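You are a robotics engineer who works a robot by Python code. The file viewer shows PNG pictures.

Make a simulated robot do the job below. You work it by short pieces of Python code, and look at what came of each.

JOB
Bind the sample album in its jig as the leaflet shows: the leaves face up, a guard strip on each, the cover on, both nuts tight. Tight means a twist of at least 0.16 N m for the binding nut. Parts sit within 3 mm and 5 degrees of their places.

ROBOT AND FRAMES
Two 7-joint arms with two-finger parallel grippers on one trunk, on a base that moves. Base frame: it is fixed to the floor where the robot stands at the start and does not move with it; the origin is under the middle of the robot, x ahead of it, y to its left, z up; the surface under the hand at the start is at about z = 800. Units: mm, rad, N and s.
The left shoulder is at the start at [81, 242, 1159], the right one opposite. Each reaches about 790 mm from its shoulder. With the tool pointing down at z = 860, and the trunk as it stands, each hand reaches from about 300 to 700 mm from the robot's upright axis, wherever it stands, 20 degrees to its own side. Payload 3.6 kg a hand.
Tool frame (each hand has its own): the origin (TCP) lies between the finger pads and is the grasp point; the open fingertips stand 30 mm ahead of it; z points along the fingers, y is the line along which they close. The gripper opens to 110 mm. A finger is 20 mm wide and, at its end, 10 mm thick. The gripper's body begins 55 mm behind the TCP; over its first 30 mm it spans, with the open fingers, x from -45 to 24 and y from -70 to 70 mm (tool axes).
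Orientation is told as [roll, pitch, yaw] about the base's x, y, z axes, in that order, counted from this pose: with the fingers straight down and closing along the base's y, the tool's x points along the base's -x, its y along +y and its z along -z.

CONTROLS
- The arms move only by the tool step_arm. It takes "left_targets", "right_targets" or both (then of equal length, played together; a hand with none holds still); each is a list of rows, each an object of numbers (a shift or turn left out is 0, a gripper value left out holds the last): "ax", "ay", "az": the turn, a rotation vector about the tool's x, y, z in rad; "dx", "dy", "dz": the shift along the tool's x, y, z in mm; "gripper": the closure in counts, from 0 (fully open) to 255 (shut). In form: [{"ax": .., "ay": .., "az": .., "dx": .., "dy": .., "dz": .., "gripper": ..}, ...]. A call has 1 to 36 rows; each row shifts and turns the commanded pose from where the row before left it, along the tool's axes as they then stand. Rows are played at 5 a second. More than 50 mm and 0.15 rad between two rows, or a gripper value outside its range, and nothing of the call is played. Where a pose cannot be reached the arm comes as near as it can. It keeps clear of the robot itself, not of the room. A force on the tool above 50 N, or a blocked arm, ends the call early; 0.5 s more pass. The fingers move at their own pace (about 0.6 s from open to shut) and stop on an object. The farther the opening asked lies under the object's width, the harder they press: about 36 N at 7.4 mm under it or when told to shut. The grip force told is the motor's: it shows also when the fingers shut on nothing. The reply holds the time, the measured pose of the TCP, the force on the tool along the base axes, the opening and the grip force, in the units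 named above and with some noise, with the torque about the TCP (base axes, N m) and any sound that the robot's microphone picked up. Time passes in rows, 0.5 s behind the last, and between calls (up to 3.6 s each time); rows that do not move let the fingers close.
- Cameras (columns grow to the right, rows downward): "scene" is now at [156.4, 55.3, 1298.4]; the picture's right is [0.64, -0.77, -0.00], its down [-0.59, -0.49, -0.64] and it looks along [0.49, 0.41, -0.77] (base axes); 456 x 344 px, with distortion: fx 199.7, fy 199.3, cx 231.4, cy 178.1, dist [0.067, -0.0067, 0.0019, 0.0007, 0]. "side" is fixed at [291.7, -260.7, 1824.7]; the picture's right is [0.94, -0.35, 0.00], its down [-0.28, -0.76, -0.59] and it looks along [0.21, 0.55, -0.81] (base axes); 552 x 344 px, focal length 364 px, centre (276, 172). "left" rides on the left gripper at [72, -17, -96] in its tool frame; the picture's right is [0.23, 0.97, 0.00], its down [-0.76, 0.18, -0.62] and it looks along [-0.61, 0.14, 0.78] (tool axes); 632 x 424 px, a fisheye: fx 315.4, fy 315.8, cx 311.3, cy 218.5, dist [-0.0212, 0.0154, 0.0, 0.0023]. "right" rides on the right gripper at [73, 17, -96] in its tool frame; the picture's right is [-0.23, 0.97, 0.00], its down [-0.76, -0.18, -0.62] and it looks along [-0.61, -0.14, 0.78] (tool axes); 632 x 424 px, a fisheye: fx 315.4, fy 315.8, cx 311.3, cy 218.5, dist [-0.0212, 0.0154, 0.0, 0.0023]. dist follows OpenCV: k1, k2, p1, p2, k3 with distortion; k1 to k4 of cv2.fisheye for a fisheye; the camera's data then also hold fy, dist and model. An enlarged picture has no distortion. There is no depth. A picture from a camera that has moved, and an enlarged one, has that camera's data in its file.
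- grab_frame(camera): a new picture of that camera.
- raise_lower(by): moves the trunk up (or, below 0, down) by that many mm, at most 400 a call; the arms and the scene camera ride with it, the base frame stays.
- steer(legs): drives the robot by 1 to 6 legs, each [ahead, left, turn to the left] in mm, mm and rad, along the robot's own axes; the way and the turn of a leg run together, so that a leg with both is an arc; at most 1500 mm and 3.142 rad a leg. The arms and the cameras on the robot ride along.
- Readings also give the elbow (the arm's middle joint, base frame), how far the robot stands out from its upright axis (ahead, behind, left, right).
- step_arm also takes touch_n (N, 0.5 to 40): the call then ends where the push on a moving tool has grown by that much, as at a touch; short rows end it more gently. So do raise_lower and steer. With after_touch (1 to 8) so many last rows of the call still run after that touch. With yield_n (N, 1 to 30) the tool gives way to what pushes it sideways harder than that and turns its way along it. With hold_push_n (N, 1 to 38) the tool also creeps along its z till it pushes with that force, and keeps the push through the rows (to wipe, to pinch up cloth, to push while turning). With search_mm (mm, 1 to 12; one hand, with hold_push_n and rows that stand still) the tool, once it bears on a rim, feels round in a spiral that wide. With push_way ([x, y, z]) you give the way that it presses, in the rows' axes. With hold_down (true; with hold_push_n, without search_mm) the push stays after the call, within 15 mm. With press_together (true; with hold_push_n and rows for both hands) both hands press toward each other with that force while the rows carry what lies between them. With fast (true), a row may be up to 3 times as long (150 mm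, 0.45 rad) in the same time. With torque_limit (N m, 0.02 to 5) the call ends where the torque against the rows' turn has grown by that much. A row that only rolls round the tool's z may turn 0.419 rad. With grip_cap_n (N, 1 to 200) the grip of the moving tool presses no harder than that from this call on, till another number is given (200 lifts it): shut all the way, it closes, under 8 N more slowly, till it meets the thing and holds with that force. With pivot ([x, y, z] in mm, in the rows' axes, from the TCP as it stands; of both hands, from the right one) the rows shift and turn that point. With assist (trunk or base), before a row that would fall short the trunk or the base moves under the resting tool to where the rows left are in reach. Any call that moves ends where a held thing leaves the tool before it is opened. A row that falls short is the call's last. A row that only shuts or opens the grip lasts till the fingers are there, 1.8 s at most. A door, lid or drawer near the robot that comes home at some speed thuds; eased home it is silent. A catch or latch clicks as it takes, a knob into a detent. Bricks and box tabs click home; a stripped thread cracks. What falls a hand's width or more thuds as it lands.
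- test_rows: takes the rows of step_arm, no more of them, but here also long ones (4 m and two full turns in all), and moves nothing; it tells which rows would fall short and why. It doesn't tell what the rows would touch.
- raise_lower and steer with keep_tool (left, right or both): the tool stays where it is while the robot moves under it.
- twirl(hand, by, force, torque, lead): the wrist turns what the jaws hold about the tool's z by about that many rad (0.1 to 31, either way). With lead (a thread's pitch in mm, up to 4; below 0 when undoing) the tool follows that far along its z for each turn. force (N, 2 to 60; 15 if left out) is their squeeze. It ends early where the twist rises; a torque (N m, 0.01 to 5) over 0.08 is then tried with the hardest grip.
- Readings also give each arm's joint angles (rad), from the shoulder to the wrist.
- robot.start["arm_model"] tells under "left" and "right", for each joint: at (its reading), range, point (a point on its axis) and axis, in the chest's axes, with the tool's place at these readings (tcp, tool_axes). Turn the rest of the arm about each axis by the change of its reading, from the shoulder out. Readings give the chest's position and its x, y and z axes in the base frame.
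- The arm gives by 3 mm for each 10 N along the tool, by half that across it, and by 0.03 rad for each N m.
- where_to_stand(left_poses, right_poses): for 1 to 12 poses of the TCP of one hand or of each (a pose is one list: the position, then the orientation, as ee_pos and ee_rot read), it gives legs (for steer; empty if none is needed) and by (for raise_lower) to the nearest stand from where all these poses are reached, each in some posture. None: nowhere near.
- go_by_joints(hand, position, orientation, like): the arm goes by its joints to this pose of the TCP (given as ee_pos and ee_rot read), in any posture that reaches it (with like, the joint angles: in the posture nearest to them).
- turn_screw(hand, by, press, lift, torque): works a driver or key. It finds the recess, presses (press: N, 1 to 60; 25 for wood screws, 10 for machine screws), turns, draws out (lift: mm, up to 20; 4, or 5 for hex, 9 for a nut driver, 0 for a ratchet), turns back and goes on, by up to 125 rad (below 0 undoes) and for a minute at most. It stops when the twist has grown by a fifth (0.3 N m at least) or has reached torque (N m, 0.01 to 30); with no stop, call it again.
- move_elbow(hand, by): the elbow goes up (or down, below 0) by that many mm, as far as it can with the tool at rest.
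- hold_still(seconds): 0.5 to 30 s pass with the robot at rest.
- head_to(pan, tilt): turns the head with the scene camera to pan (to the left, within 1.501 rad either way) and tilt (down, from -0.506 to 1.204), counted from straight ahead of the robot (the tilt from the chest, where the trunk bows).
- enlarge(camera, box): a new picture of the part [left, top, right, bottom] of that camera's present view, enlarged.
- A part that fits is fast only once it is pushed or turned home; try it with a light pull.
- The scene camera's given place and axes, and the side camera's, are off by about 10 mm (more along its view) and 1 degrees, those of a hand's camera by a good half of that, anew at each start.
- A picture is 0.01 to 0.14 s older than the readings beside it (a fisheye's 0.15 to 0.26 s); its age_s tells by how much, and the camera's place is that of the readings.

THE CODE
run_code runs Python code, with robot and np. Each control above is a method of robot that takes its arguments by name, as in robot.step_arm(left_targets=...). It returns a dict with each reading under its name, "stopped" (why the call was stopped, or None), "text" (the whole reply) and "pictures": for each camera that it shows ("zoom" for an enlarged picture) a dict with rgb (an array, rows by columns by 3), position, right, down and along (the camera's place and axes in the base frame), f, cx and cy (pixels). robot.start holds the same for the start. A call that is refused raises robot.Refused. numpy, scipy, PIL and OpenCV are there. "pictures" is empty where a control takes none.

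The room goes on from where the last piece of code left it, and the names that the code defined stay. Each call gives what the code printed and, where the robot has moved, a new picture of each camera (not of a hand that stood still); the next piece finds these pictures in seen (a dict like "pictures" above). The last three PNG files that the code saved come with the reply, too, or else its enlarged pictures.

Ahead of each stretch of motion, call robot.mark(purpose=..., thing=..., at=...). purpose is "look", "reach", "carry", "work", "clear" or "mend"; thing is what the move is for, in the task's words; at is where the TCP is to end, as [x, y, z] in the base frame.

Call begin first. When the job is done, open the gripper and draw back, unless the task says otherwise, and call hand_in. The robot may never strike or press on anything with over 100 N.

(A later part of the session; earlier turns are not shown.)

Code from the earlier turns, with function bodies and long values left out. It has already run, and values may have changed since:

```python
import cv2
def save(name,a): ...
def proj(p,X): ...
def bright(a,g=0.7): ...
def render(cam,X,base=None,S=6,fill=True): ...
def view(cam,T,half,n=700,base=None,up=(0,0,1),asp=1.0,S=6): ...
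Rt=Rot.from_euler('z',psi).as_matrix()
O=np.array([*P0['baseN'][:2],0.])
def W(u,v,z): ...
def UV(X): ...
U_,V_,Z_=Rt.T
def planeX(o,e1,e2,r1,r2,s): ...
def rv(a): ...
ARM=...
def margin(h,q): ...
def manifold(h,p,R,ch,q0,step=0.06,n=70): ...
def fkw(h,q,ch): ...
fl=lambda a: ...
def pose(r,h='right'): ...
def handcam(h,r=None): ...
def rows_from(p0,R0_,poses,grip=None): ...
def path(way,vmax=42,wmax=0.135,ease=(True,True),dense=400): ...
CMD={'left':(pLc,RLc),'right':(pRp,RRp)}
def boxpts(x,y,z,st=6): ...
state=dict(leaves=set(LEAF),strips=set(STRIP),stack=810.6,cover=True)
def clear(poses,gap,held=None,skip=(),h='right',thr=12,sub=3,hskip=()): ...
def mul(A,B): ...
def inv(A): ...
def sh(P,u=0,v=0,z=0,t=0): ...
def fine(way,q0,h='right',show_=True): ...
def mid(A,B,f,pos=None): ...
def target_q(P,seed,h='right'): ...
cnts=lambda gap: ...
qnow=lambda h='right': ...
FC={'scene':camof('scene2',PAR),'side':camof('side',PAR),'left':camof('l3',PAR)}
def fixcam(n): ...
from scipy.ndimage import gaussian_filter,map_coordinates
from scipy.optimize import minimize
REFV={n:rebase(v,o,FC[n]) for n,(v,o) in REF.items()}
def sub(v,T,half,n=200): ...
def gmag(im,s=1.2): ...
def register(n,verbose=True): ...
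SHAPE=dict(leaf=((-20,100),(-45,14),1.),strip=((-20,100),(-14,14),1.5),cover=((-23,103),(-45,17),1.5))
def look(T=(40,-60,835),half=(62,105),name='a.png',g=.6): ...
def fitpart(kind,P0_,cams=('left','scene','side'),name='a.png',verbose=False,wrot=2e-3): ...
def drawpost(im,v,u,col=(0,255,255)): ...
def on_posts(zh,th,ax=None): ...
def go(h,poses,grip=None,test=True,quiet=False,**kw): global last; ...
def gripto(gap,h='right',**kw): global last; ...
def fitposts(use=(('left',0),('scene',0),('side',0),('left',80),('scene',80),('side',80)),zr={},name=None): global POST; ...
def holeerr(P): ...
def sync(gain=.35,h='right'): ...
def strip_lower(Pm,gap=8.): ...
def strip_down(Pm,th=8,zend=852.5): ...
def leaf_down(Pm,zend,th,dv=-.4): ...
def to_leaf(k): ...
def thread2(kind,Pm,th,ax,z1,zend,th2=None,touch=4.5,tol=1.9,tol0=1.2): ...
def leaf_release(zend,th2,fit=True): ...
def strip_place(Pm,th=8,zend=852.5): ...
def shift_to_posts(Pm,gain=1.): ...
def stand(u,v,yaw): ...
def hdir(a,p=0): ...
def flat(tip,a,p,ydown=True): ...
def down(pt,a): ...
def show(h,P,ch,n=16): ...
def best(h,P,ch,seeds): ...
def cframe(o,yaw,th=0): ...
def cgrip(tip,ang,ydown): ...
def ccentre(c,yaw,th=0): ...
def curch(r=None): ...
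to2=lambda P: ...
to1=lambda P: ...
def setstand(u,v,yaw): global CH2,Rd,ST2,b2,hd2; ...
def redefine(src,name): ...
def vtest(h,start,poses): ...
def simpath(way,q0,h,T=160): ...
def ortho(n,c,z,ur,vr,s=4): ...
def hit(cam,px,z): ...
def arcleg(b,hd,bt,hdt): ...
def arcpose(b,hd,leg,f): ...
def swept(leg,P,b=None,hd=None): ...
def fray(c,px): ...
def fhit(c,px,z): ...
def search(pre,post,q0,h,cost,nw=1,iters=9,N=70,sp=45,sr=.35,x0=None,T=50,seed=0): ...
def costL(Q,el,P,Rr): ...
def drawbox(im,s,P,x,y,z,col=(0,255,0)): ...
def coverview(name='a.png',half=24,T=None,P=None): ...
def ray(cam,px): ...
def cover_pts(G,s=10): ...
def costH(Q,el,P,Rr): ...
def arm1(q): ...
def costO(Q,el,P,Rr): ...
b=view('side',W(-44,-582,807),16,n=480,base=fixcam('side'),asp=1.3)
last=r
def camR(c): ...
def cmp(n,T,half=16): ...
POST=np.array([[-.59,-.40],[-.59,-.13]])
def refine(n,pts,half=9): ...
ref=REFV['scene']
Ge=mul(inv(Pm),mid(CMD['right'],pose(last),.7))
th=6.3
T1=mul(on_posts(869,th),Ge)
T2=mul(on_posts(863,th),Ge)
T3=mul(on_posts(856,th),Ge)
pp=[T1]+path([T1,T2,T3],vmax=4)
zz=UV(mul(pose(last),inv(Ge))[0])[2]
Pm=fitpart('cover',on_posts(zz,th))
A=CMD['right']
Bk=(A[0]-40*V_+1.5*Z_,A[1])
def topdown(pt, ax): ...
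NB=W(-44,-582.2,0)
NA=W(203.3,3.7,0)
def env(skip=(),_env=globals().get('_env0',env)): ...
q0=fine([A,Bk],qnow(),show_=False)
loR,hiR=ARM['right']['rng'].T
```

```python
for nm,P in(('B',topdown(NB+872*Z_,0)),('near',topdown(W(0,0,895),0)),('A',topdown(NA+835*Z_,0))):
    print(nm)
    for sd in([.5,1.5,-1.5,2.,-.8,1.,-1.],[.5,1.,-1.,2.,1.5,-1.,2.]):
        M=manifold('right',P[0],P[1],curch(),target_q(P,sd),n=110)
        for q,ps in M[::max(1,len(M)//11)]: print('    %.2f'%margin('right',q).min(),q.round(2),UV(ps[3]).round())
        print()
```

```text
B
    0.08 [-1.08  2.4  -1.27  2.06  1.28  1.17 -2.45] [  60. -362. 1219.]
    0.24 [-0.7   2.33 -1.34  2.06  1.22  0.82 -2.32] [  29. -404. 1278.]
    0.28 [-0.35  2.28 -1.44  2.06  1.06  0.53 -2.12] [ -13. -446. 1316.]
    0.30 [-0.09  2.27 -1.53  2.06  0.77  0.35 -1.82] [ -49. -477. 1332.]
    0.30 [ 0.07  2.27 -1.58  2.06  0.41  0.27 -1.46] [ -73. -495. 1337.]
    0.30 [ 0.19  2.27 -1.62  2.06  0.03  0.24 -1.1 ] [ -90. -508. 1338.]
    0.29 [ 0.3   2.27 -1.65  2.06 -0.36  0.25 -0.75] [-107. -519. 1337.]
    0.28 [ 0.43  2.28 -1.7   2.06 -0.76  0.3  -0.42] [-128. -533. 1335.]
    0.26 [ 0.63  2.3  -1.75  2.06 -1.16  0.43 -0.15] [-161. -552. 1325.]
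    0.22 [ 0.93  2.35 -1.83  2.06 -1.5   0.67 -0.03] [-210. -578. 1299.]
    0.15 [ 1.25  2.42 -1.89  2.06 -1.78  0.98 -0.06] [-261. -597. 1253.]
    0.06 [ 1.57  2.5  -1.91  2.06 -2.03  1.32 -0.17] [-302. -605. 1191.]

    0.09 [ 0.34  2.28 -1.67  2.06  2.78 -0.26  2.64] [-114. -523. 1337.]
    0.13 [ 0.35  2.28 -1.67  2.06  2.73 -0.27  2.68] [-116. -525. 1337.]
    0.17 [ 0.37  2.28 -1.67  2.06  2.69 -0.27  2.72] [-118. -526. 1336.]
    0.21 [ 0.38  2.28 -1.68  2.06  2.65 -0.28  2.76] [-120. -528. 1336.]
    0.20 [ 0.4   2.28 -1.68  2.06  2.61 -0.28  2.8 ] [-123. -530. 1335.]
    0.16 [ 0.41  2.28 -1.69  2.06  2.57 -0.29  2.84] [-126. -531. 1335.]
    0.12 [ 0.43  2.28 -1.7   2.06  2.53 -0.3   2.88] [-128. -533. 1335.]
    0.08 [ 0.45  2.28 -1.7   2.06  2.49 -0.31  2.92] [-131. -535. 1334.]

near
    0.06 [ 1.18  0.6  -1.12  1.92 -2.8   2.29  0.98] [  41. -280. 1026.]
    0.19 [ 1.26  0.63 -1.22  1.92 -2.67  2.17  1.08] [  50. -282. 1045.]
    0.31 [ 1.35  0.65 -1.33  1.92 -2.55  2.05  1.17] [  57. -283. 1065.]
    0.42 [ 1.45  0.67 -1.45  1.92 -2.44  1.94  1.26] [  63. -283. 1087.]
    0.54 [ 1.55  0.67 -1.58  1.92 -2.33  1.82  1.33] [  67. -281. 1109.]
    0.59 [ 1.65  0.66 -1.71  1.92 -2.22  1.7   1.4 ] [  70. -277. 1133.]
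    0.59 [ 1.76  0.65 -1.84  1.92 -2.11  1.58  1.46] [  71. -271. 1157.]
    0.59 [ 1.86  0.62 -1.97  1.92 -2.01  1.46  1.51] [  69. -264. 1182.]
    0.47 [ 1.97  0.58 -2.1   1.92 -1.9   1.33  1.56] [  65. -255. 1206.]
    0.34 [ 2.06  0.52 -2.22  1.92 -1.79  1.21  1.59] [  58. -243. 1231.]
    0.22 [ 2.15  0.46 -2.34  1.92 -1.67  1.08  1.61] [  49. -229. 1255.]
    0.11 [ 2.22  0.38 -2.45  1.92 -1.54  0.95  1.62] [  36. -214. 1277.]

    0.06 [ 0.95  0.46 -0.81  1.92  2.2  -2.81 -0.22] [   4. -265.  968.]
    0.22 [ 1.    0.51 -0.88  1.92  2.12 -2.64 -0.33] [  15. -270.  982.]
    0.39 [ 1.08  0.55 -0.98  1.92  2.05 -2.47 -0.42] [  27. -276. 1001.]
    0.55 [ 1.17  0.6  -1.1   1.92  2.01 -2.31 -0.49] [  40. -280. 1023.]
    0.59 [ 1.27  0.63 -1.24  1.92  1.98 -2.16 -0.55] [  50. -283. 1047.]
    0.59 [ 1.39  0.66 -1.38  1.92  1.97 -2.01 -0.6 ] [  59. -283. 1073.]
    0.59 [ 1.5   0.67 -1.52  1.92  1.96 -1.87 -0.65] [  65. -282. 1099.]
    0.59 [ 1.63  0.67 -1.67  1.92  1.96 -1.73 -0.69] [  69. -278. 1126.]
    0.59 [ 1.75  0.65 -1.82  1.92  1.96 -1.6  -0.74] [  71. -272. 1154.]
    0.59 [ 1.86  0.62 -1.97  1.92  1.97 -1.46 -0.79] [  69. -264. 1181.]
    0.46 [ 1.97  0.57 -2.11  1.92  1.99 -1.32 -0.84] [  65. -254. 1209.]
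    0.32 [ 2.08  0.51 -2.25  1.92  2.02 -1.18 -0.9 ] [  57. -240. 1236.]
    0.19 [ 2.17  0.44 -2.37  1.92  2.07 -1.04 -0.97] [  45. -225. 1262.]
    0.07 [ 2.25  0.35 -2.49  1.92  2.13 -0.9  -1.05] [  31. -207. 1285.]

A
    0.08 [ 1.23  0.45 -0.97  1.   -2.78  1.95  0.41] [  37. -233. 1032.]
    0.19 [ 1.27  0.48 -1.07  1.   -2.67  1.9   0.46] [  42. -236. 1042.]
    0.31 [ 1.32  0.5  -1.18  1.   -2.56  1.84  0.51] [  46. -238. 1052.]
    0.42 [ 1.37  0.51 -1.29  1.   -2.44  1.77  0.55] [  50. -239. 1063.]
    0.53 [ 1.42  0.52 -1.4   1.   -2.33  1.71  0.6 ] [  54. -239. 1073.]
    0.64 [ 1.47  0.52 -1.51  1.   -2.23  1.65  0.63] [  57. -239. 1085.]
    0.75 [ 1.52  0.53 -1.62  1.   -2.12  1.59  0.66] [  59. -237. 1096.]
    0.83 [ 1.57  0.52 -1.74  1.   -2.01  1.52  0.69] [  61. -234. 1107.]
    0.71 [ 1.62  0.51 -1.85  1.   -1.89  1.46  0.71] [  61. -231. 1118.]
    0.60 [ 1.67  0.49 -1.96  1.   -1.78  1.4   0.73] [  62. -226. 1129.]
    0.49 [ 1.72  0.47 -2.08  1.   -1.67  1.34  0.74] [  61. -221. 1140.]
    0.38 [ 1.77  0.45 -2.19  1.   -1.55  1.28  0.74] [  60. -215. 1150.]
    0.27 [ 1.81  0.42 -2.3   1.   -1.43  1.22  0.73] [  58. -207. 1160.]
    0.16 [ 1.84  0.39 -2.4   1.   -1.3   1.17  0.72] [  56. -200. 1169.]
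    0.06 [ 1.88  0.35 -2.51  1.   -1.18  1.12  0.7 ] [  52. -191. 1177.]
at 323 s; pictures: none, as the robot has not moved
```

```python
for ax in(-40,0,40,90):
    PA=topdown(NA+872*Z_,ax);w=[A,Bk,sh(mid(Bk,PA,.45),z=60),sh(PA,z=25),PA];print('A',ax,end='');qe=fine(w,qnow());print('      elbow',UV(fkw('right',qe,curch())[2][3]).round())
for ax in(0,180):
  PB=topdown(NB+885*Z_,ax)
  for sd in([1.5,.9,-1.6,2.06,-2.,1.6,0],[1.5,.9,-1.6,2.06,1.3,-1.6,-1.]):
    qT=target_q(PB,sd);S=[fkw('right',q0+(qT-q0)*f,curch())[:2] for f in np.linspace(0,1,14)]
    print('B',ax,qT.round(2),'marg %.2f'%margin('right',qT).min(),UV(fkw('right',qT,curch())[2][3]).round(),[UV(s[0]).round().astype(int).tolist() for s in S[::2]],clear(S,14,thr=15))
    PP=topdown(W(0,0,905),ax);print('      ->post',end='');fine([PB,sh(mid(PB,PP,.4),z=25),PP],qT)
```

```text
A -40  rows 16 margins [1.47 0.91 1.   0.37 0.33 0.89 1.46] dq/row 1.80 elb zmin 1055 end [ 1.39  0.53 -1.21  1.06 -2.54  1.91  1.21]
      elbow [  54. -244. 1072.]
A 0  rows 15 margins [1.39 0.93 1.   0.45 0.61 1.06 1.46] dq/row 1.05 elb zmin 1096 end [ 1.52  0.56 -1.49  1.06 -2.25  1.74  0.62]
      elbow [  62. -246. 1101.]
A 40  rows 16 margins [1.32 0.95 0.93 0.52 0.74 1.14 1.46] dq/row 0.63 elb zmin 1108 end [ 1.59  0.56 -1.63  1.06 -2.12  1.66 -0.04]
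      elbow [  64. -244. 1115.]
A 90  rows 19 margins [1.27 0.95 0.84 0.59 0.84 1.19 1.46] dq/row 0.37 elb zmin 1113 end [ 1.64  0.55 -1.73  1.06 -2.03  1.61 -0.89]
      elbow [  65. -242. 1126.]
B 0 [ 1.47  2.5  -1.86  2.08 -1.94  1.26 -0.15] marg 0.07 [-297. -602. 1214.] [[43, -207, 878], [26, -245, 897], [11, -294, 902], [-2, -352, 900], [-12, -416, 894], [-22, -484, 888], [-35, -551, 885]] {('finger', 'stack'): (13.9, 0), ('body', 'srack'): (13.7, 0)}
      ->post  rows 17 margins [ 1.39  0.07  0.71 -0.06  0.55  1.03  1.66] dq/row 0.18 elb zmin 1116 end [ 1.58  0.67 -1.58  1.93 -2.31  1.83  1.33]
B 0 [ 1.68  2.55 -1.86  2.08  1.89 -1.5  -2.53] marg 0.02 [-317. -603. 1165.] [[43, -207, 878], [115, -258, 876], [165, -336, 885], [176, -427, 897], [144, -509, 903], [80, -563, 900], [-1, -583, 890]] {('finger', 'stack'): (13.9, 0), ('body', 'srack'): (13.7, 0)}
      ->post  rows 17 margins [ 1.29  0.02  0.7  -0.06  0.87  1.02  0.49] dq/row 0.20 elb zmin 1114 end [ 1.57  0.67 -1.57  1.93  1.99 -1.84 -0.65]
B 180 [ 1.1   2.42 -1.83  2.08 -1.64  0.88 -2.98] marg 0.02 [-246. -587. 1282.] [[43, -207, 878], [22, -250, 877], [4, -301, 872], [-9, -360, 866], [-19, -423, 864], [-28, -488, 867], [-38, -552, 877]] {('finger', 'stack'): (13.9, 0), ('body', 'srack'): (13.7, 0)}
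      ->post  rows 17 margins [ 1.66  0.15  0.75 -0.06  0.23  0.7  -0.18] dq/row 0.20 elb zmin 1055 end [ 1.31  0.64 -1.25  1.93 -2.63  2.16 -2.04]
B 180 [ 2.38  2.48 -1.89  2.    2.84 -2.84 -2.98] marg 0.02 [-257. -577. 1015.] [[43, -207, 878], [155, -258, 882], [211, -352, 900], [190, -438, 911], [118, -482, 916], [37, -492, 923], [-20, -494, 921]] {('finger', 'stack'): (13.9, 0), ('body', 'srack'): (13.7, 0)}
      ->post  rows 17 margins [-1.12 -0.16 -1.35 -0.06 -0.32 -0.87 -1.18] dq/row 1.05 elb zmin 966 end [ 4.09  2.7  -3.91  1.93  2.57 -3.19 -2.99]
at 323 s; pictures: none, as the robot has not moved
```

```python
mmR=np.array([.3,.17,.35,.17,.4,.5,.5])
def mkcost(zmin,endq=None,wq=None):
    def cost(Q,el,P,Rr):
        m=np.minimum(Q-loR,hiR-Q).min(1);c=np.maximum(mmR-m,0).sum(1)*40+np.maximum(zmin-P[:,2:,2].min(1),0)*.4
        X=(P-O)@Rt;over=(X[...,1]>-215)&(X[...,0]<150);c=c+np.where(over,np.maximum(903-P[...,2],0),0)[:,5:].max(1)*.3
        if endq is not None: c=c+(np.abs(Q[:,-1]-endq)*wq).sum(1)
        return c
    return cost
res={}
for ax in(0,50):
    PB=topdown(NB+872*Z_,ax)
    w1=search([Bk],[sh(PB,z=14),PB],q0,'right',mkcost(868,np.array([1.,2.35,-1.8,2,-1.5,.7,0]),np.array([5,0,0,0,0,0,0])),nw=2,iters=10,N=70,sp=40,sr=.25)
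    qB=fine(w1,q0);print([UV(p[0]).round().astype(int).tolist() for p in path(w1)[::2]])
    PP=topdown(W(0,0,905),ax)
    w2=search([PB,sh(PB,z=20)],[sh(PP,z=10),PP],qB,'right',mkcost(868,np.array([1.55,.67,-1.58,2,-2.2,1.7,0]),np.array([3,3,0,0,2,0,0])),nw=2,iters=10,N=70,sp=60,sr=.2)
    qP=fine(w2,qB);print([UV(p[0]).round().astype(int).tolist() for p in path(w2)[::2]]);res[ax]=(w1,w2)
```

```text
cost 7.19 [[57.39, 21.4, 11.08, -0.21, 0.25, 0.44], [22.6, 15.63, 21.98, -0.25, 0.3, 0.17]]
  rows 17 margins [1.9  0.17 0.73 0.42 1.33 1.38 1.5 ] dq/row 0.35 elb zmin 1137 end [ 0.96  2.36 -1.84  2.06 -1.53  0.7  -0.03]
[[46, -209, 878], [59, -222, 881], [68, -251, 884], [71, -294, 890], [60, -346, 897], [25, -407, 904], [-9, -483, 904], [-37, -561, 896], [-44, -582, 872]]
  cost 8.17 [[25.04, 37.47, -28.93, 0.5, 0.16, -0.03], [14.75, 41.47, 9.68, 0.32, 0.26, -0.11]]
  rows 18 margins [1.43 0.16 0.74 0.19 0.49 0.94 1.71] dq/row 0.25 elb zmin 1096 end [ 1.51  0.67 -1.5   1.93 -2.37  1.9   1.29]
[[-44, -582, 884], [-32, -527, 885], [-17, -450, 877], [-6, -372, 871], [-2, -295, 880], [-1, -220, 905], [0, -143, 917], [0, -64, 917], [0, -2, 915]]
  cost 6.93 [[26.16, 35.46, 10.15, -0.11, 0.24, 0.3], [39.73, 51.05, 23.01, -0.11, 0.3, 0.11]]
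  rows 17 margins [1.9  0.17 0.73 0.43 1.34 1.41 1.49] dq/row 0.25 elb zmin 1137 end [ 0.95  2.35 -1.83  2.06 -1.52  0.69 -0.9 ]
[[43, -208, 878], [42, -221, 880], [42, -250, 884], [40, -292, 890], [34, -348, 900], [22, -419, 906], [-4, -492, 904], [-35, -563, 896], [-44, -582, 872]]
  cost 8.20 [[43.88, 44.2, -30.23, 0.52, 0.16, -0.07], [17.31, 44.2, 9.23, 0.31, 0.23, -0.13]]
  rows 18 margins [1.44 0.16 0.74 0.21 0.48 0.93 2.01] dq/row 0.26 elb zmin 1094 end [ 1.51  0.67 -1.49  1.93 -2.38  1.91  0.41]
[[-44, -582, 884], [-26, -528, 885], [-4, -453, 876], [12, -376, 870], [13, -297, 876], [7, -222, 902], [3, -145, 917], [1, -66, 916], [0, -2, 915]]
at 323 s; pictures: none, as the robot has not moved
```

```python
w1=res[50][0];PB=w1[-1]
p0=[A,A]+path([A,Bk],vmax=14,ease=(True,False));p1=path(w1,vmax=40,wmax=.13,ease=(False,True));gp=list(np.interp(np.arange(len(p1)),[2,8],[12,36]))
print(clear(p0,12,thr=6),clear(p1,gp,thr=14))
print(robot.test_rows(right_targets=rows_from(*A,p0+p1))['text'])
robot.mark(purpose='clear',thing='cover',at=fl(Bk[0]))
r=go('right',p0,grip=[cnts(8)]+[cnts(12)]*(len(p0)-1));assert r['stopped'] is None
robot.mark(purpose='reach',thing='binding nut',at=fl(NB+833*Z_))
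r=go('right',p1+[p1[-1]]*3,grip=[cnts(x) for x in gp]+[cnts(36)]*3)
look(name='c.png')
c=handcam('right');s=view('right',NB+810*Z_,26,n=620,base=c,asp=1.5);save('a.png',bright(s['rgb'],.6))
```

```text
{('finger', 'stack'): (1.9, 1)} {}
every row is in reach
t=324.4  tcp [  42.9 -207.6  877. ] F [ 0.7 -0.3 -0.3] gap 11.5 q [ 0.73  1.58 -1.55  1.89  0.34  1.01 -1.54] err [ 0.3 -0.7 -1. ] [-0.     0.001 -0.   ]
t=328.3  tcp [ -43.6 -582.3  871.3] F [ 0.1 -0.1 -0.2] gap 36.0 q [ 0.96  2.35 -1.84  2.05 -1.52  0.7  -0.92] err [ 0.4 -0.1 -0.7] [0.003 0.001 0.004]
at 328 s; pictures: scene, right, side, c.png, a.png
```

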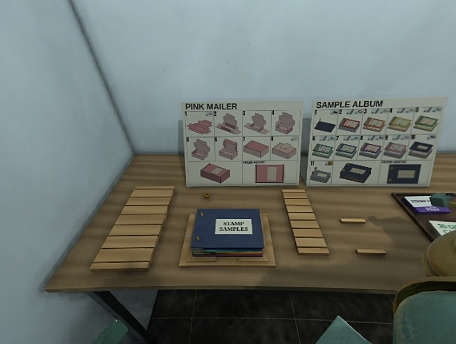

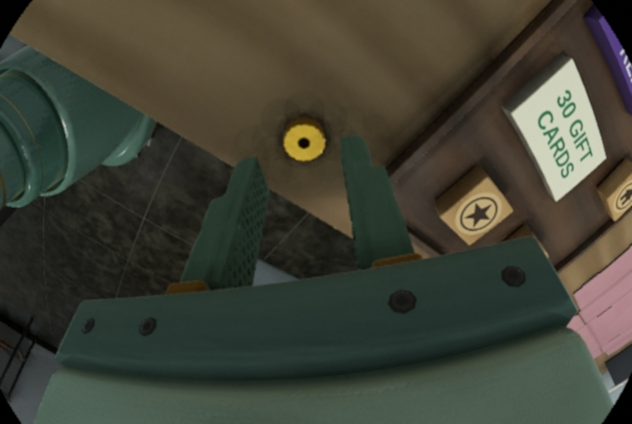

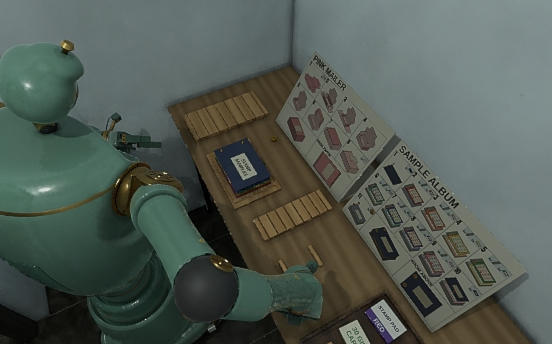

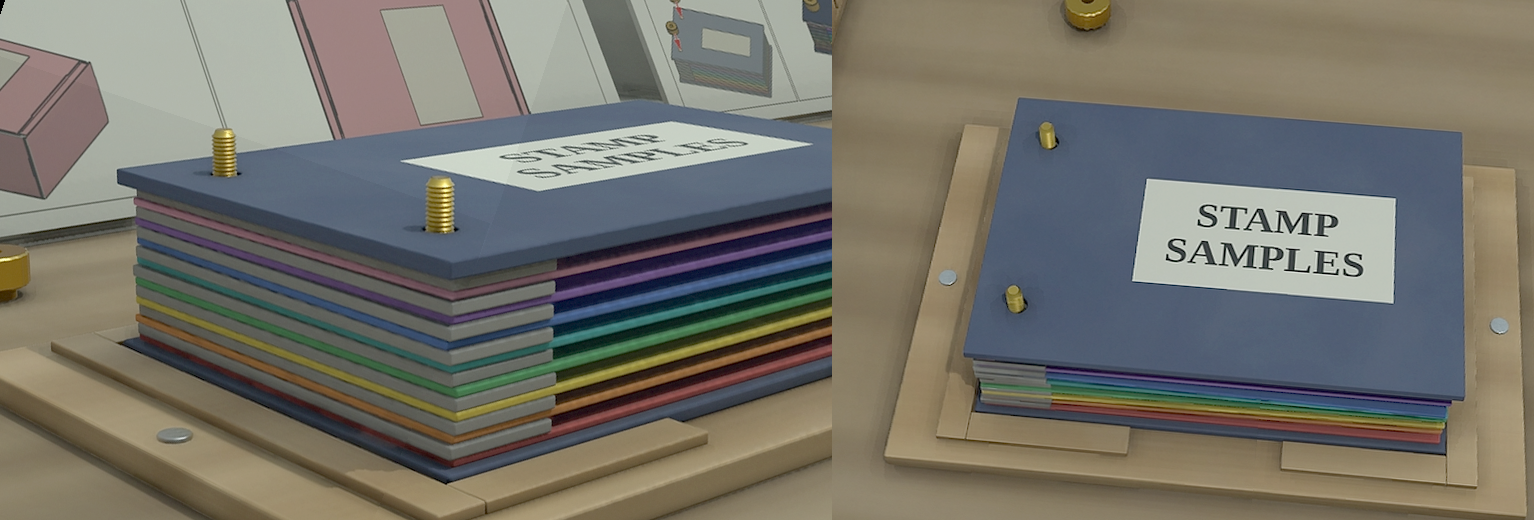

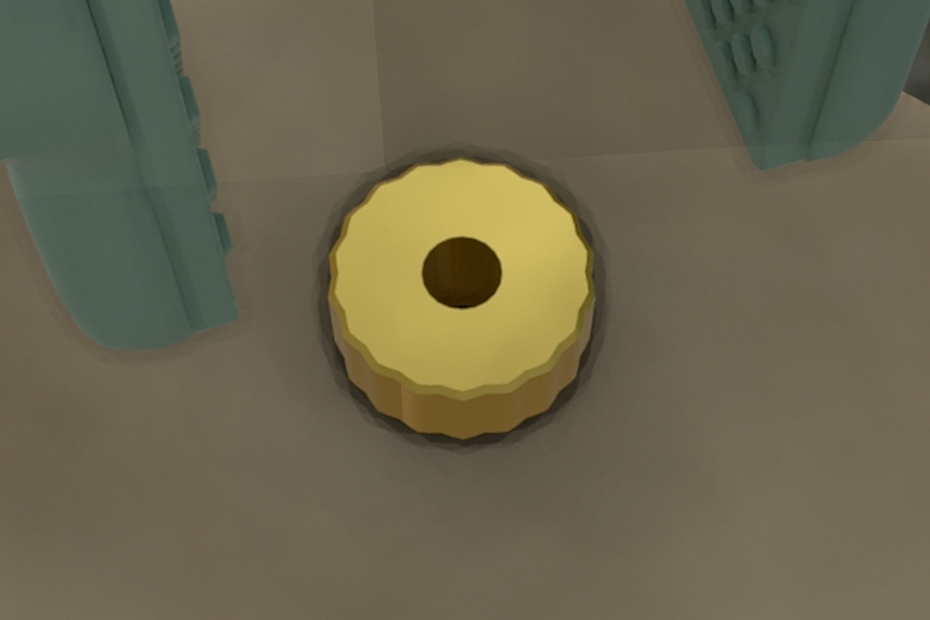

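```python
def tri2(L):
    A_=np.zeros((3,3));b_=np.zeros(3)
    for c,px in L:
        d=ray(c,px);M=np.eye(3)-np.outer(d,d);A_+=M;b_+=M@c['position']
    X=np.linalg.solve(A_,b_);return X,[np.linalg.norm(np.cross(X-c['position'],ray(c,px))).round(2) for c,px in L]
bs=dict(b) if isinstance(b,dict) else None
X,e=tri2([(s,(461.5,272)),(bs,(316,226))]);print(UV(X).round(2),e)
for z in(813,814.5,816): print(z,hit(s,(461.5,272),z).round(1),'dia %.2f'%np.linalg.norm(hit(s,(329,272),z)-hit(s,(594,272),z)))
# the fingertips in the same picture
im=bright(s['rgb'],.6);Pn=pose(last);g=last['right_finger_gap']/2
for k in(1,-1): drawbox(im,s,Pn,(-10,10),(k*(g+.8),k*(g+11)),(0,28.3),(255,255,0))
save('a.png',im)
cl_=register('left',False);sA=view('left',NA+808*Z_,14,n=420,base=cl_);sA2=view('scene',NA+808*Z_,14,n=420,base=register('scene',False));sA3=view('side',NA+808*Z_,14,n=420,base=fixcam('side'))
save('b.png',bright(np.hstack([sA['rgb'],sA2['rgb'],sA3['rgb']]),.6))
```

```text
[ -44.59 -582.99  815.47] [np.float64(0.06), np.float64(0.06)]
813 [ -45.6 -583.6  813. ] dia 21.98
814.5 [ -45.  -583.2  814.5] dia 21.76
816 [ -44.4 -582.8  816. ] dia 21.54
at 328 s; pictures: a.png, b.png
```

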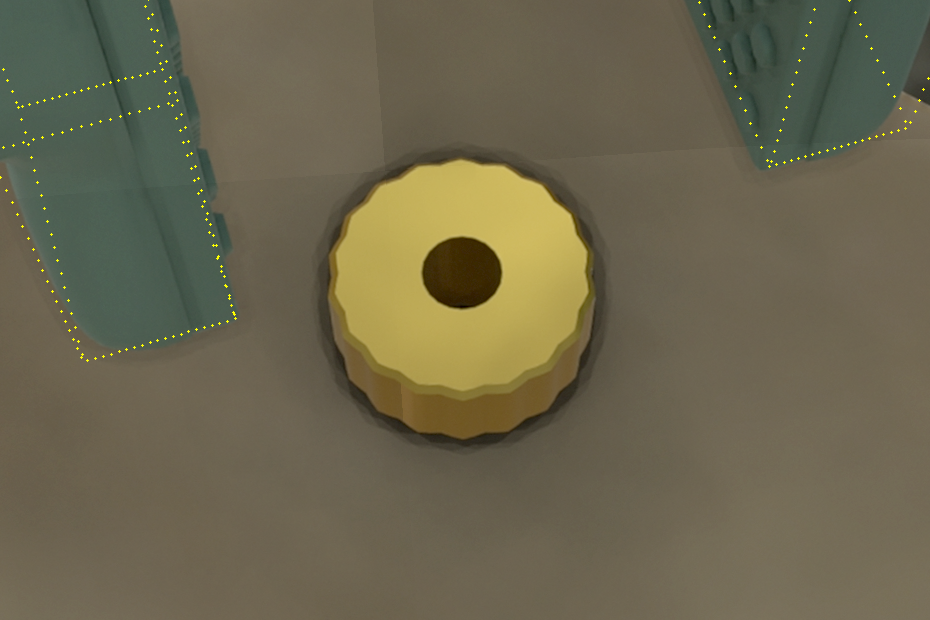

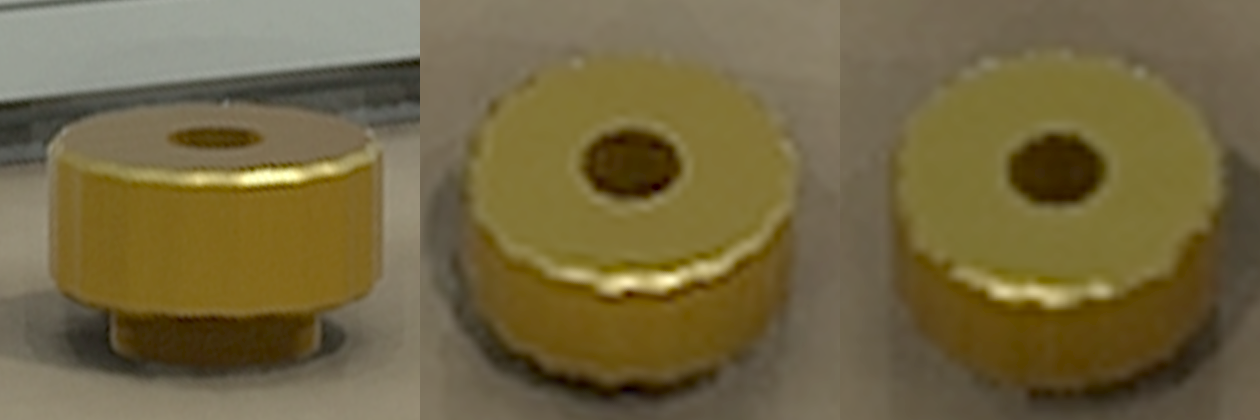

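```python
sync(.3);A=CMD['right'];NBc=W(-45.1,-583.3,0);T=topdown(NBc+834*Z_,50)
pp=path([A,T],vmax=14);r=go('right',pp+[T]*2,grip=cnts(30),touch_n=8)
def nutfit(c,z,guess,name='a.png',r0=3.2):
    """centre of the dark bore in the plane z"""
    X=planeX(W(guess[0],guess[1],z),U_,V_,(-13,13),(-13,13),12);im=render(c if isinstance(c,str) else 'right',X,c if not isinstance(c,str) else handcam(c));g=gaussian_filter(im.astype(np.float32).sum(-1),1.2)
    yy,xx=np.mgrid[-60:61,-60:61];rr=np.hypot(xx,yy)/12;K=np.where((rr>r0+.1)&(rr<r0+1.1),1.,0);K/=K.sum();K2=np.where((rr<r0-.1)&(rr>r0-1.2),1.,0);K-=K2/K2.sum()
    m=cv2.filter2D(g,-1,K.astype(np.float32));m[:100]=m[-100:]=-1e9;m[:,:100]=m[:,-100:]=-1e9;j,i=np.unravel_index(m.argmax(),m.shape)
    im=bright(im,.6);cv2.circle(im,(int(i),int(j)),int(r0*12),(0,255,0),1);cv2.circle(im,(int(i),int(j)),132,(0,255,0),1);save(name,cv2.resize(im,None,fx=1.6,fy=1.6));return X[j,i]
Xn=nutfit('right',814.3,UV(NBc));p,R=pose(last);print(UV(Xn).round(2),'in tool',(R.T@(Xn-p)).round(2))
```

```text
t=330.5  tcp [ -44.4 -581.9  834.3] F [ 0.6 -0.3  0.2] gap 29.5 q [ 1.    2.26 -1.94  2.   -1.58  0.61 -0.82] err [0.7 1.4 0.3] [ 0.004  0.002 -0.002]
[ -43.93 -582.72  814.3 ] in tool [-0.37  0.91 20.  ]
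at 331 s; pictures: scene, right, side, a.png
```

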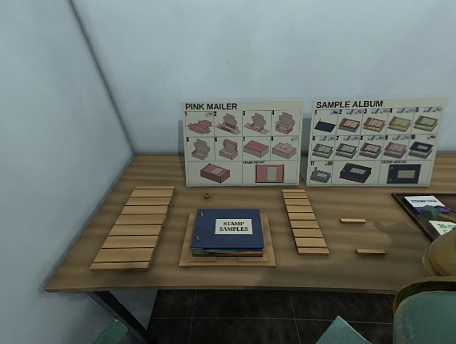

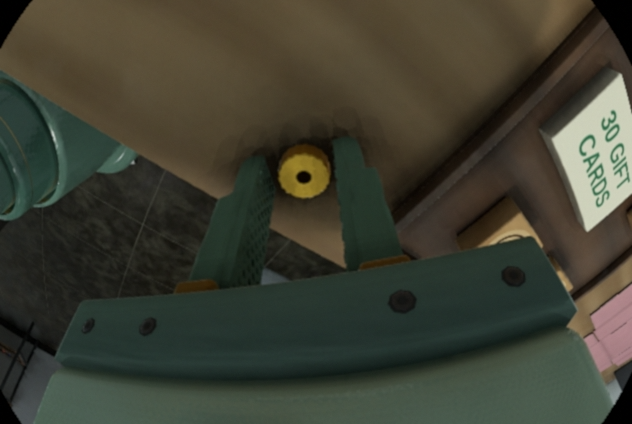

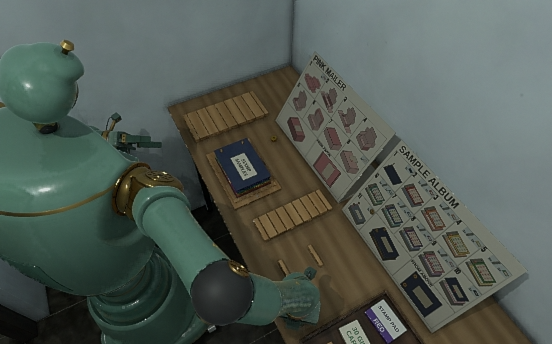

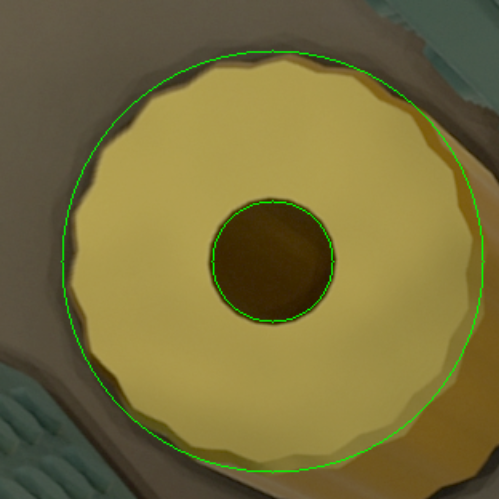

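```python
r=gripto(0);assert 18<r['right_finger_gap']<23
sync(.4);A=CMD['right'];fitposts(use=(('left',0),('scene',0),('left',80),('scene',80),('side',0),('side',80)),zr={k:(862,854.5) for k in('left','scene','side')})
PP=topdown(W(POST[0,0],POST[0,1],903.5),-15);NUTP=boxpts((-11,11),(-11,11),(20,34),5)
A1=sh(A,z=28);qa=fine([A,A1],qnow(),show_=False)
w2=search([A,A1],[sh(PP,z=9),PP],qnow(),'right',mkcost(836,np.array([1.55,.67,-1.58,2,-2.2,1.7,0]),np.array([3,3,0,0,2,0,0])),nw=2,iters=12,N=80,sp=45,sr=.15,x0=np.array([35,40,10,.35,.15,0,15,40,25,.25,.2,-.1]))
qP=fine(w2,qnow());pp=path(w2,vmax=40,wmax=.13);print([UV(p[0]).round().astype(int).tolist() for p in pp]);cl=clear(pp,21,NUTP,thr=16);print(cl)
print(robot.test_rows(right_targets=rows_from(*A,pp))['text'])
```

```text
t=331.1 grip: gap 19.7 force 36.2 F [ 0.2 -0.1  0.2]
  posts u -0.46 v -0.50 -0.19 res [-0.02  0.03 -0.05  0.13 -0.19 -0.06]
  cost 8.26 [[13.16, 64.81, -42.08, 0.38, 0.22, -0.05], [4.58, 14.99, 14.28, 0.36, 0.3, -0.13]]
  rows 18 margins [1.44 0.24 0.64 0.2  0.49 0.95 1.45] dq/row 0.26 elb zmin 1097 end [ 1.51  0.67 -1.51  1.93 -2.37  1.9   1.55]
[[-45, -583, 846], [-44, -575, 861], [-39, -537, 856], [-34, -499, 851], [-30, -462, 847], [-26, -424, 843], [-22, -386, 840], [-18, -348, 838], [-16, -310, 839], [-14, -276, 855], [-13, -245, 878], [-12, -213, 900], [-10, -177, 910], [-8, -139, 911], [-6, -101, 912], [-4, -62, 912], [-2, -26, 912], [-1, -3, 912], [0, -1, 904]]
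{('finger', 'table'): (0.7, 7), ('held', 'table'): (1.0, 7), ('finger', 'battens'): (-0.6, 6), ('held', 'battens'): (5.5, 5), ('finger', 'srack'): (-5.5, 8), ('held', 'srack'): (-3.8, 8), ('held', 'postN'): (4.5, 18), ('finger', 'postN'): (10.6, 18)}
every row is in reach
at 331 s; pictures: scene, right, side, 3257_zoom.png, 3258_zoom.png, 3259_zoom.png
```

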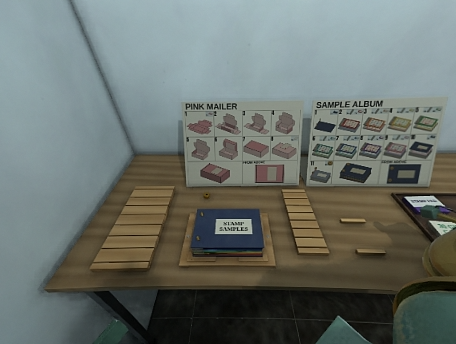

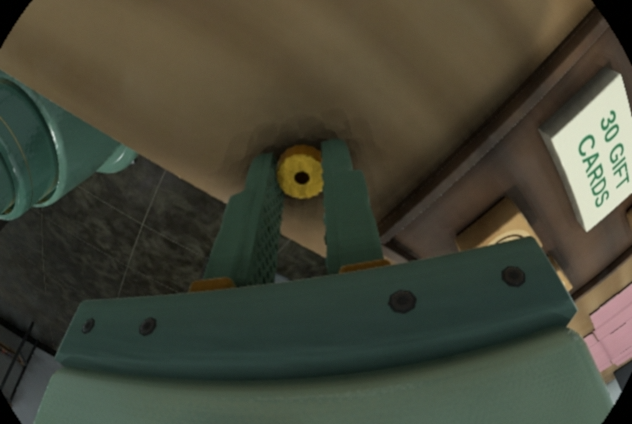

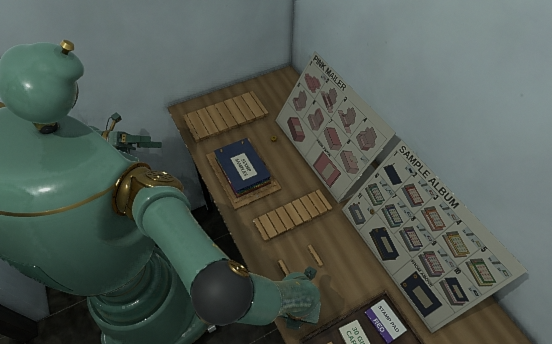

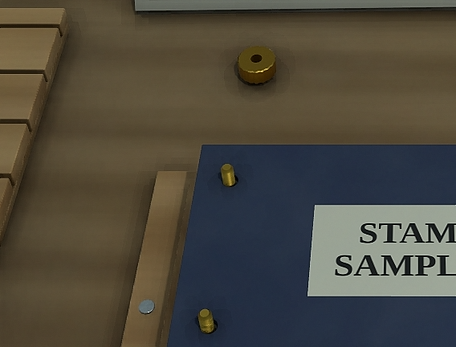

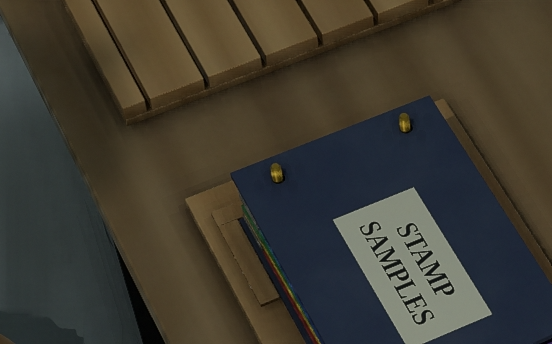

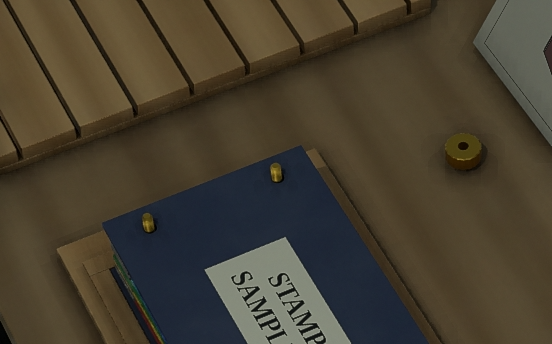

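```python
def mkcost2(endq,wq):
    def cost(Q,el,P,Rr):
        m=np.minimum(Q-loR,hiR-Q).min(1);c=np.maximum(mmR-m,0).sum(1)*40
        X=(P-O)@Rt;fl_=np.interp(X[...,1],[-575,-520,-330,-220,-25,-10],[830,875,880,910,912,900])
        return c+np.maximum(fl_-P[...,2],0).max(1)*.6+(np.abs(Q[:,-1]-endq)*wq).sum(1)
    return cost
w2=search([A,A1],[sh(PP,z=9),PP],qnow(),'right',mkcost2(np.array([1.55,.67,-1.58,2,-2.2,1.7,0]),np.array([3,3,0,0,2,0,0])),nw=2,iters=12,N=80,sp=30,sr=.12,x0=np.array([35,40,5,.35,.15,0,15,40,18,.25,.2,-.1]))
qP=fine(w2,qnow());pp=path(w2,vmax=40,wmax=.13);print([UV(p[0]).round().astype(int).tolist() for p in pp]);cl=clear(pp,21,NUTP,thr=16);print(cl)
ok=all(v[0]>10 or v[1] in(0,1,len(pp)-1,len(pp)-2) for v in cl.values()) and np.abs(qP[:3]-[1.55,.67,-1.58]).max()<.3
if ok:
    robot.mark(purpose='carry',thing='binding nut',at=fl(sh(PP,z=-6)[0]))
    r=go('right',pp+[pp[-1]]*3)
    ims=[view(n,W(0,0,868),22,n=440,base=register(n,False))['rgb'] for n in('left','scene','side')]
    save('a.png',bright(np.hstack(ims),.6))
```

```text
cost 8.67 [[28.98, 53.36, 6.79, 0.48, 0.29, -0.01], [31.41, 36.76, 21.98, 0.38, 0.37, -0.1]]
  rows 19 margins [1.47 0.23 0.64 0.32 0.45 0.91 1.47] dq/row 0.28 elb zmin 1090 end [ 1.48  0.67 -1.47  1.93 -2.41  1.93  1.53]
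[[-45, -583, 846], [-43, -576, 868], [-36, -538, 874], [-28, -499, 877], [-21, -461, 878], [-14, -422, 880], [-8, -383, 882], [-2, -344, 885], [3, -305, 891], [8, -267, 899], [12, -229, 908], [15, -190, 915], [16, -151, 918], [14, -112, 918], [10, -78, 917], [7, -48, 917], [3, -20, 915], [0, -2, 914], [0, -1, 903]]
{('finger', 'table'): (15.1, 0), ('held', 'table'): (11.1, 0), ('held', 'postN'): (4.5, 18), ('finger', 'postN'): (10.6, 18)}
t=335.8  tcp [ -0.2  -1.2 902.1] F [-0.  -0.3 -0.6] gap 19.7 q [ 1.47  0.67 -1.45  1.94 -2.42  1.95  1.52] err [ 0.3 -0.7 -1.4] [-0.003 -0.    -0.001]
at 336 s; pictures: scene, right, side, a.png
```

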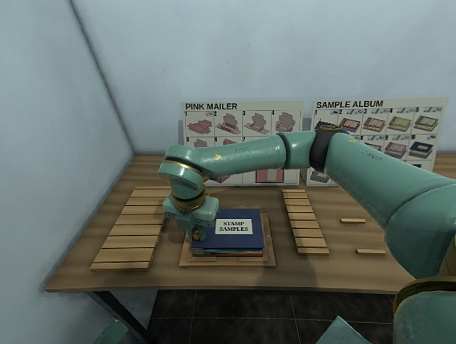

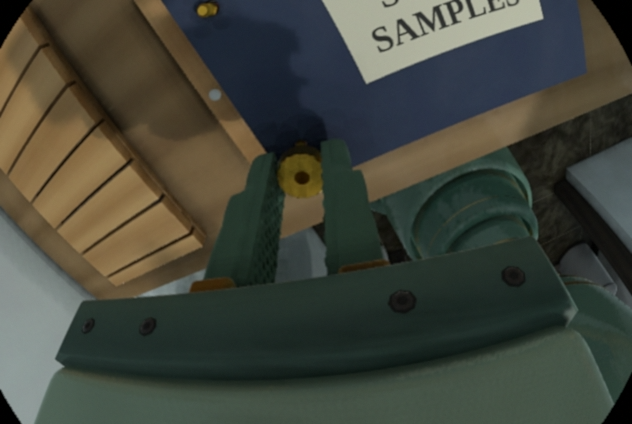

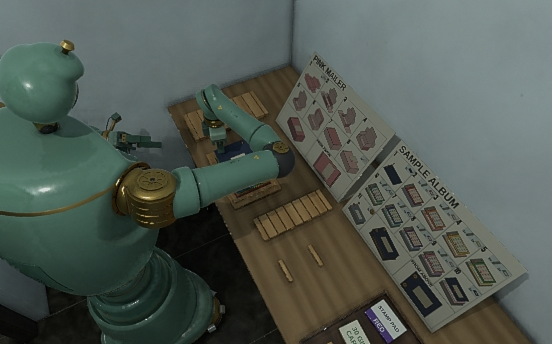

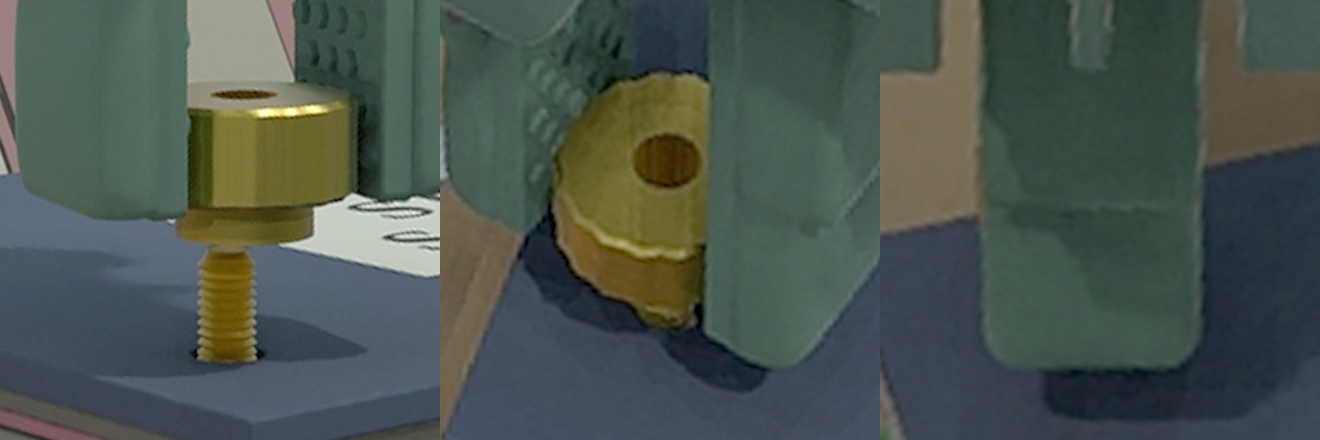

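```python
def nutpos(k,ztop,name='a.png',cams=('left','scene')):
    c0=W(80*k+POST[k,0],POST[k,1],ztop);V={n:view(n,c0-6*Z_,20,n=480,base=register(n,False)) for n in cams}
    G={n:gaussian_filter(np.sqrt(V[n]['rgb'].astype(np.float32)).sum(-1),1.5) for n in cams};t=np.linspace(0,2*np.pi,48,endpoint=False);circ=np.cos(t)[:,None]*U_+np.sin(t)[:,None]*V_
    def sc(x):
        tot=0
        for n in cams:
            X=c0+Rt@x;uv=proj(V[n],X+3.25*circ);ce=uv.mean(0);tg=np.roll(uv,-1,0)-np.roll(uv,1,0);nr=np.stack([tg[:,1],-tg[:,0]],1);nr/=np.linalg.norm(nr,axis=1,keepdims=True);nr*=np.sign(((uv-ce)*nr).sum(1))[:,None]
            d=map_coordinates(G[n],(uv+2.5*nr).T[::-1],order=1)-map_coordinates(G[n],(uv-2.5*nr).T[::-1],order=1);tot+=(np.sign(d)*np.abs(d)**.6).mean()
        return -tot
    g=np.arange(-3,3.1,.75);grid=np.array([[a,b,c] for a in g for b in g for c in np.arange(-3,3.1,.4)]);s_=np.array([sc(x) for x in grid])
    x=min((minimize(sc,x0,method='Nelder-Mead',options=dict(initial_simplex=np.vstack([x0,x0+np.eye(3)*.3]),xatol=.01)) for x0 in grid[np.argsort(s_)[:4]]),key=lambda r:r.fun).x
    ims=[]
    for n in cams:
        im=bright(V[n]['rgb'],.6)
        for rr,dz in((3.25,0),(11,-.7),(11,-10),(7,-14)):
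            for uv in proj(V[n],c0+Rt@x+rr*circ+dz*Z_)[::2]: cv2.circle(im,tuple(np.round(uv).astype(int)),1,(0,255,0),-1)
        drawpost(im,V[n],80*k);ims.append(im)
    save(name,np.hstack(ims));X=c0+Rt@x;p,R=pose(last);print('  nut off post',x[:2].round(2),'top z %.2f bottom %.2f'%(X[2],X[2]-14),'in tool',(R.T@(X-p)).round(2));return X
Xn=nutpos(0,880.5)
p,R=pose(last);X2=nutfit('right',Xn[2],UV(Xn),'b.png');print(UV(X2).round(2),(R.T@(X2-p)).round(2))
```

```text
nut off post [-0.99 -0.68] top z 880.79 bottom 866.79 in tool [-1.26  0.22 21.31]
[ -1.45  -0.85 880.79] [-1.35 -0.1  21.31]
at 336 s; pictures: a.png, b.png
```

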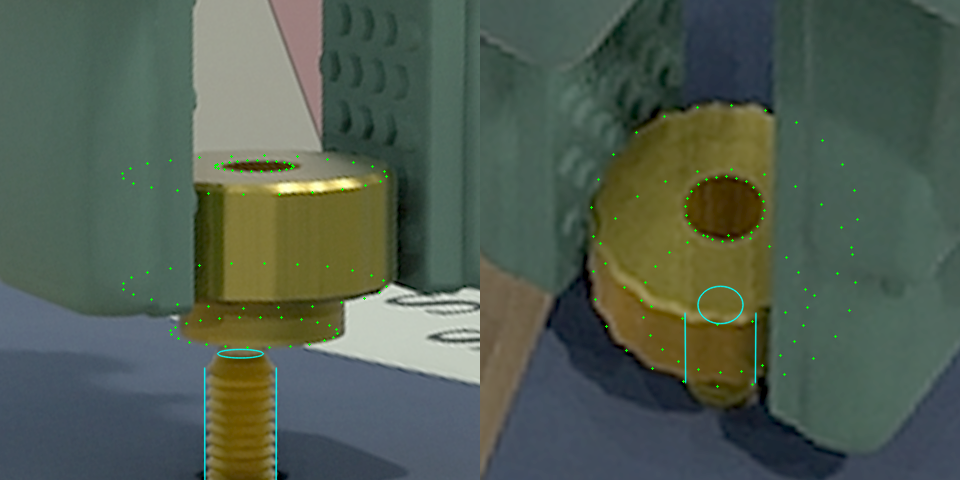

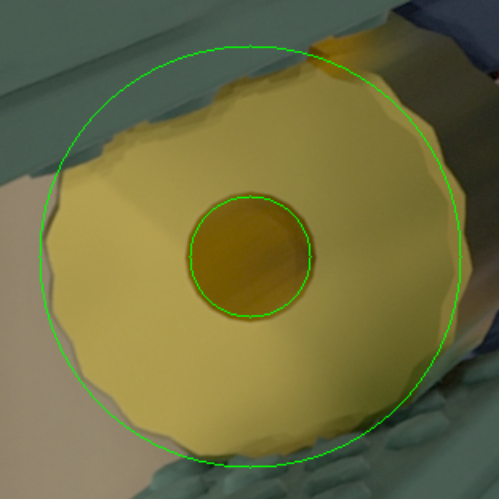

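```python
sync(.3);A=CMD['right'];X=mid(A,pose(last),.8);d=W(POST[0,0]+.15,POST[0,1]+.15,Xn[2])-Xn
T1=(X[0]+d,A[1]);pp=[sh(T1,z=-.3)]+[sh(T1,z=-x) for x in(1.2,2.2,3.2,4.2,5.2,6.2)]
r=go('right',pp+[pp[-1]],touch_n=3);print(r['text'][-400:])
Xn=nutpos(0,UV(pose(last)[0])[2]-21.3)
```

```text
t=337.6  tcp [  0.9   0.8 895.7] F [-0.6 -1.6  0.2] gap 19.7 q [ 1.45  0.67 -1.46  1.92 -2.43  1.93  1.52] err [-0.1  1.1 -0.4] [-0.002  0.001 -0.001]
 1.52]
right_elbow: [503.4, 266.2, 1085.8]
right joints allow a turn about the tool's z of: [1.745, -4.887]
trunk travel left (down, up): [-276.0, 487.0]
robot x, y, heading: [-20.0, 334.8, 0.762]
stands out: [513.0, 326.0, 394.0, 476.0]
chest position: [24.4, 376.3, 1163.0]
chest axes: [[0.7136, 0.6795, -0.1702], [-0.6896, 0.7242, 0.0001], [0.1233, 0.1173, 0.9854]]
head pan, tilt: [-0.621, 0.719]
  nut off post [-0.09  0.23] top z 875.21 bottom 861.21 in tool [-1.1   1.31 20.49]
at 338 s; pictures: scene, right, side, a.png
```

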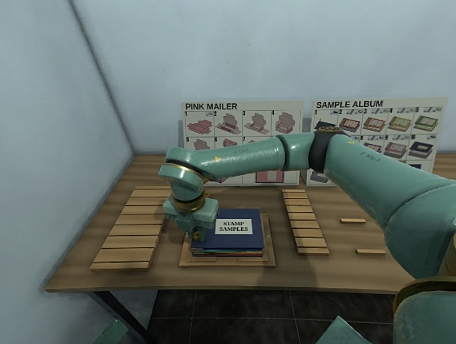

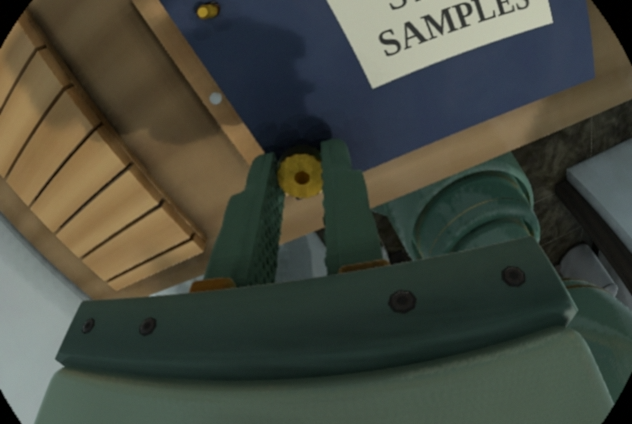

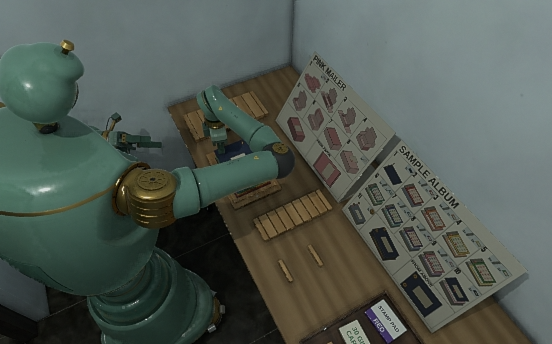

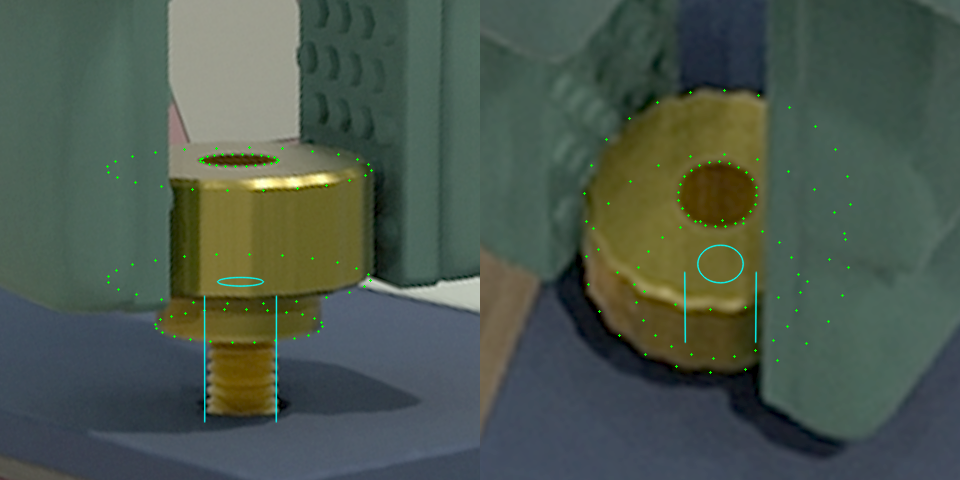

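```python
sync(.4);A=CMD['right']
pp=[sh(A,v=-.4,z=-x) for x in(.8,1.6,2.4,3.2,4.,4.8)]
r=go('right',pp+[pp[-1]]*2,touch_n=3);print(r['text'][-200:])
Xn=nutpos(0,UV(pose(last)[0])[2]-21.3)
```

```text
t=339.1 stopped in row 5 (right hand): the force on the tool changed by as much as was asked; the commanded pose now lies on the row's line, as far along as the tool got tcp [ -0.3   0.7 894.9] F [-0.8 -0.6 -1. ] gap 19.7 q [ 1.45  0.67 -1.46  1.92 -2.44  1.93  1.52] err [-1.2  1.  -0. ] [ 0.001 -0.001 -0.001]
9854]]
head pan, tilt: [-0.621, 0.719]
stopped in row 5 (right hand): the force on the tool changed by as much as was asked; the commanded pose now lies on the row's line, as far along as the tool got
  nut off post [0.41 0.13] top z 873.15 bottom 859.15 in tool [ 0.45  0.95 21.76]
at 339 s; pictures: scene, side, a.png
```

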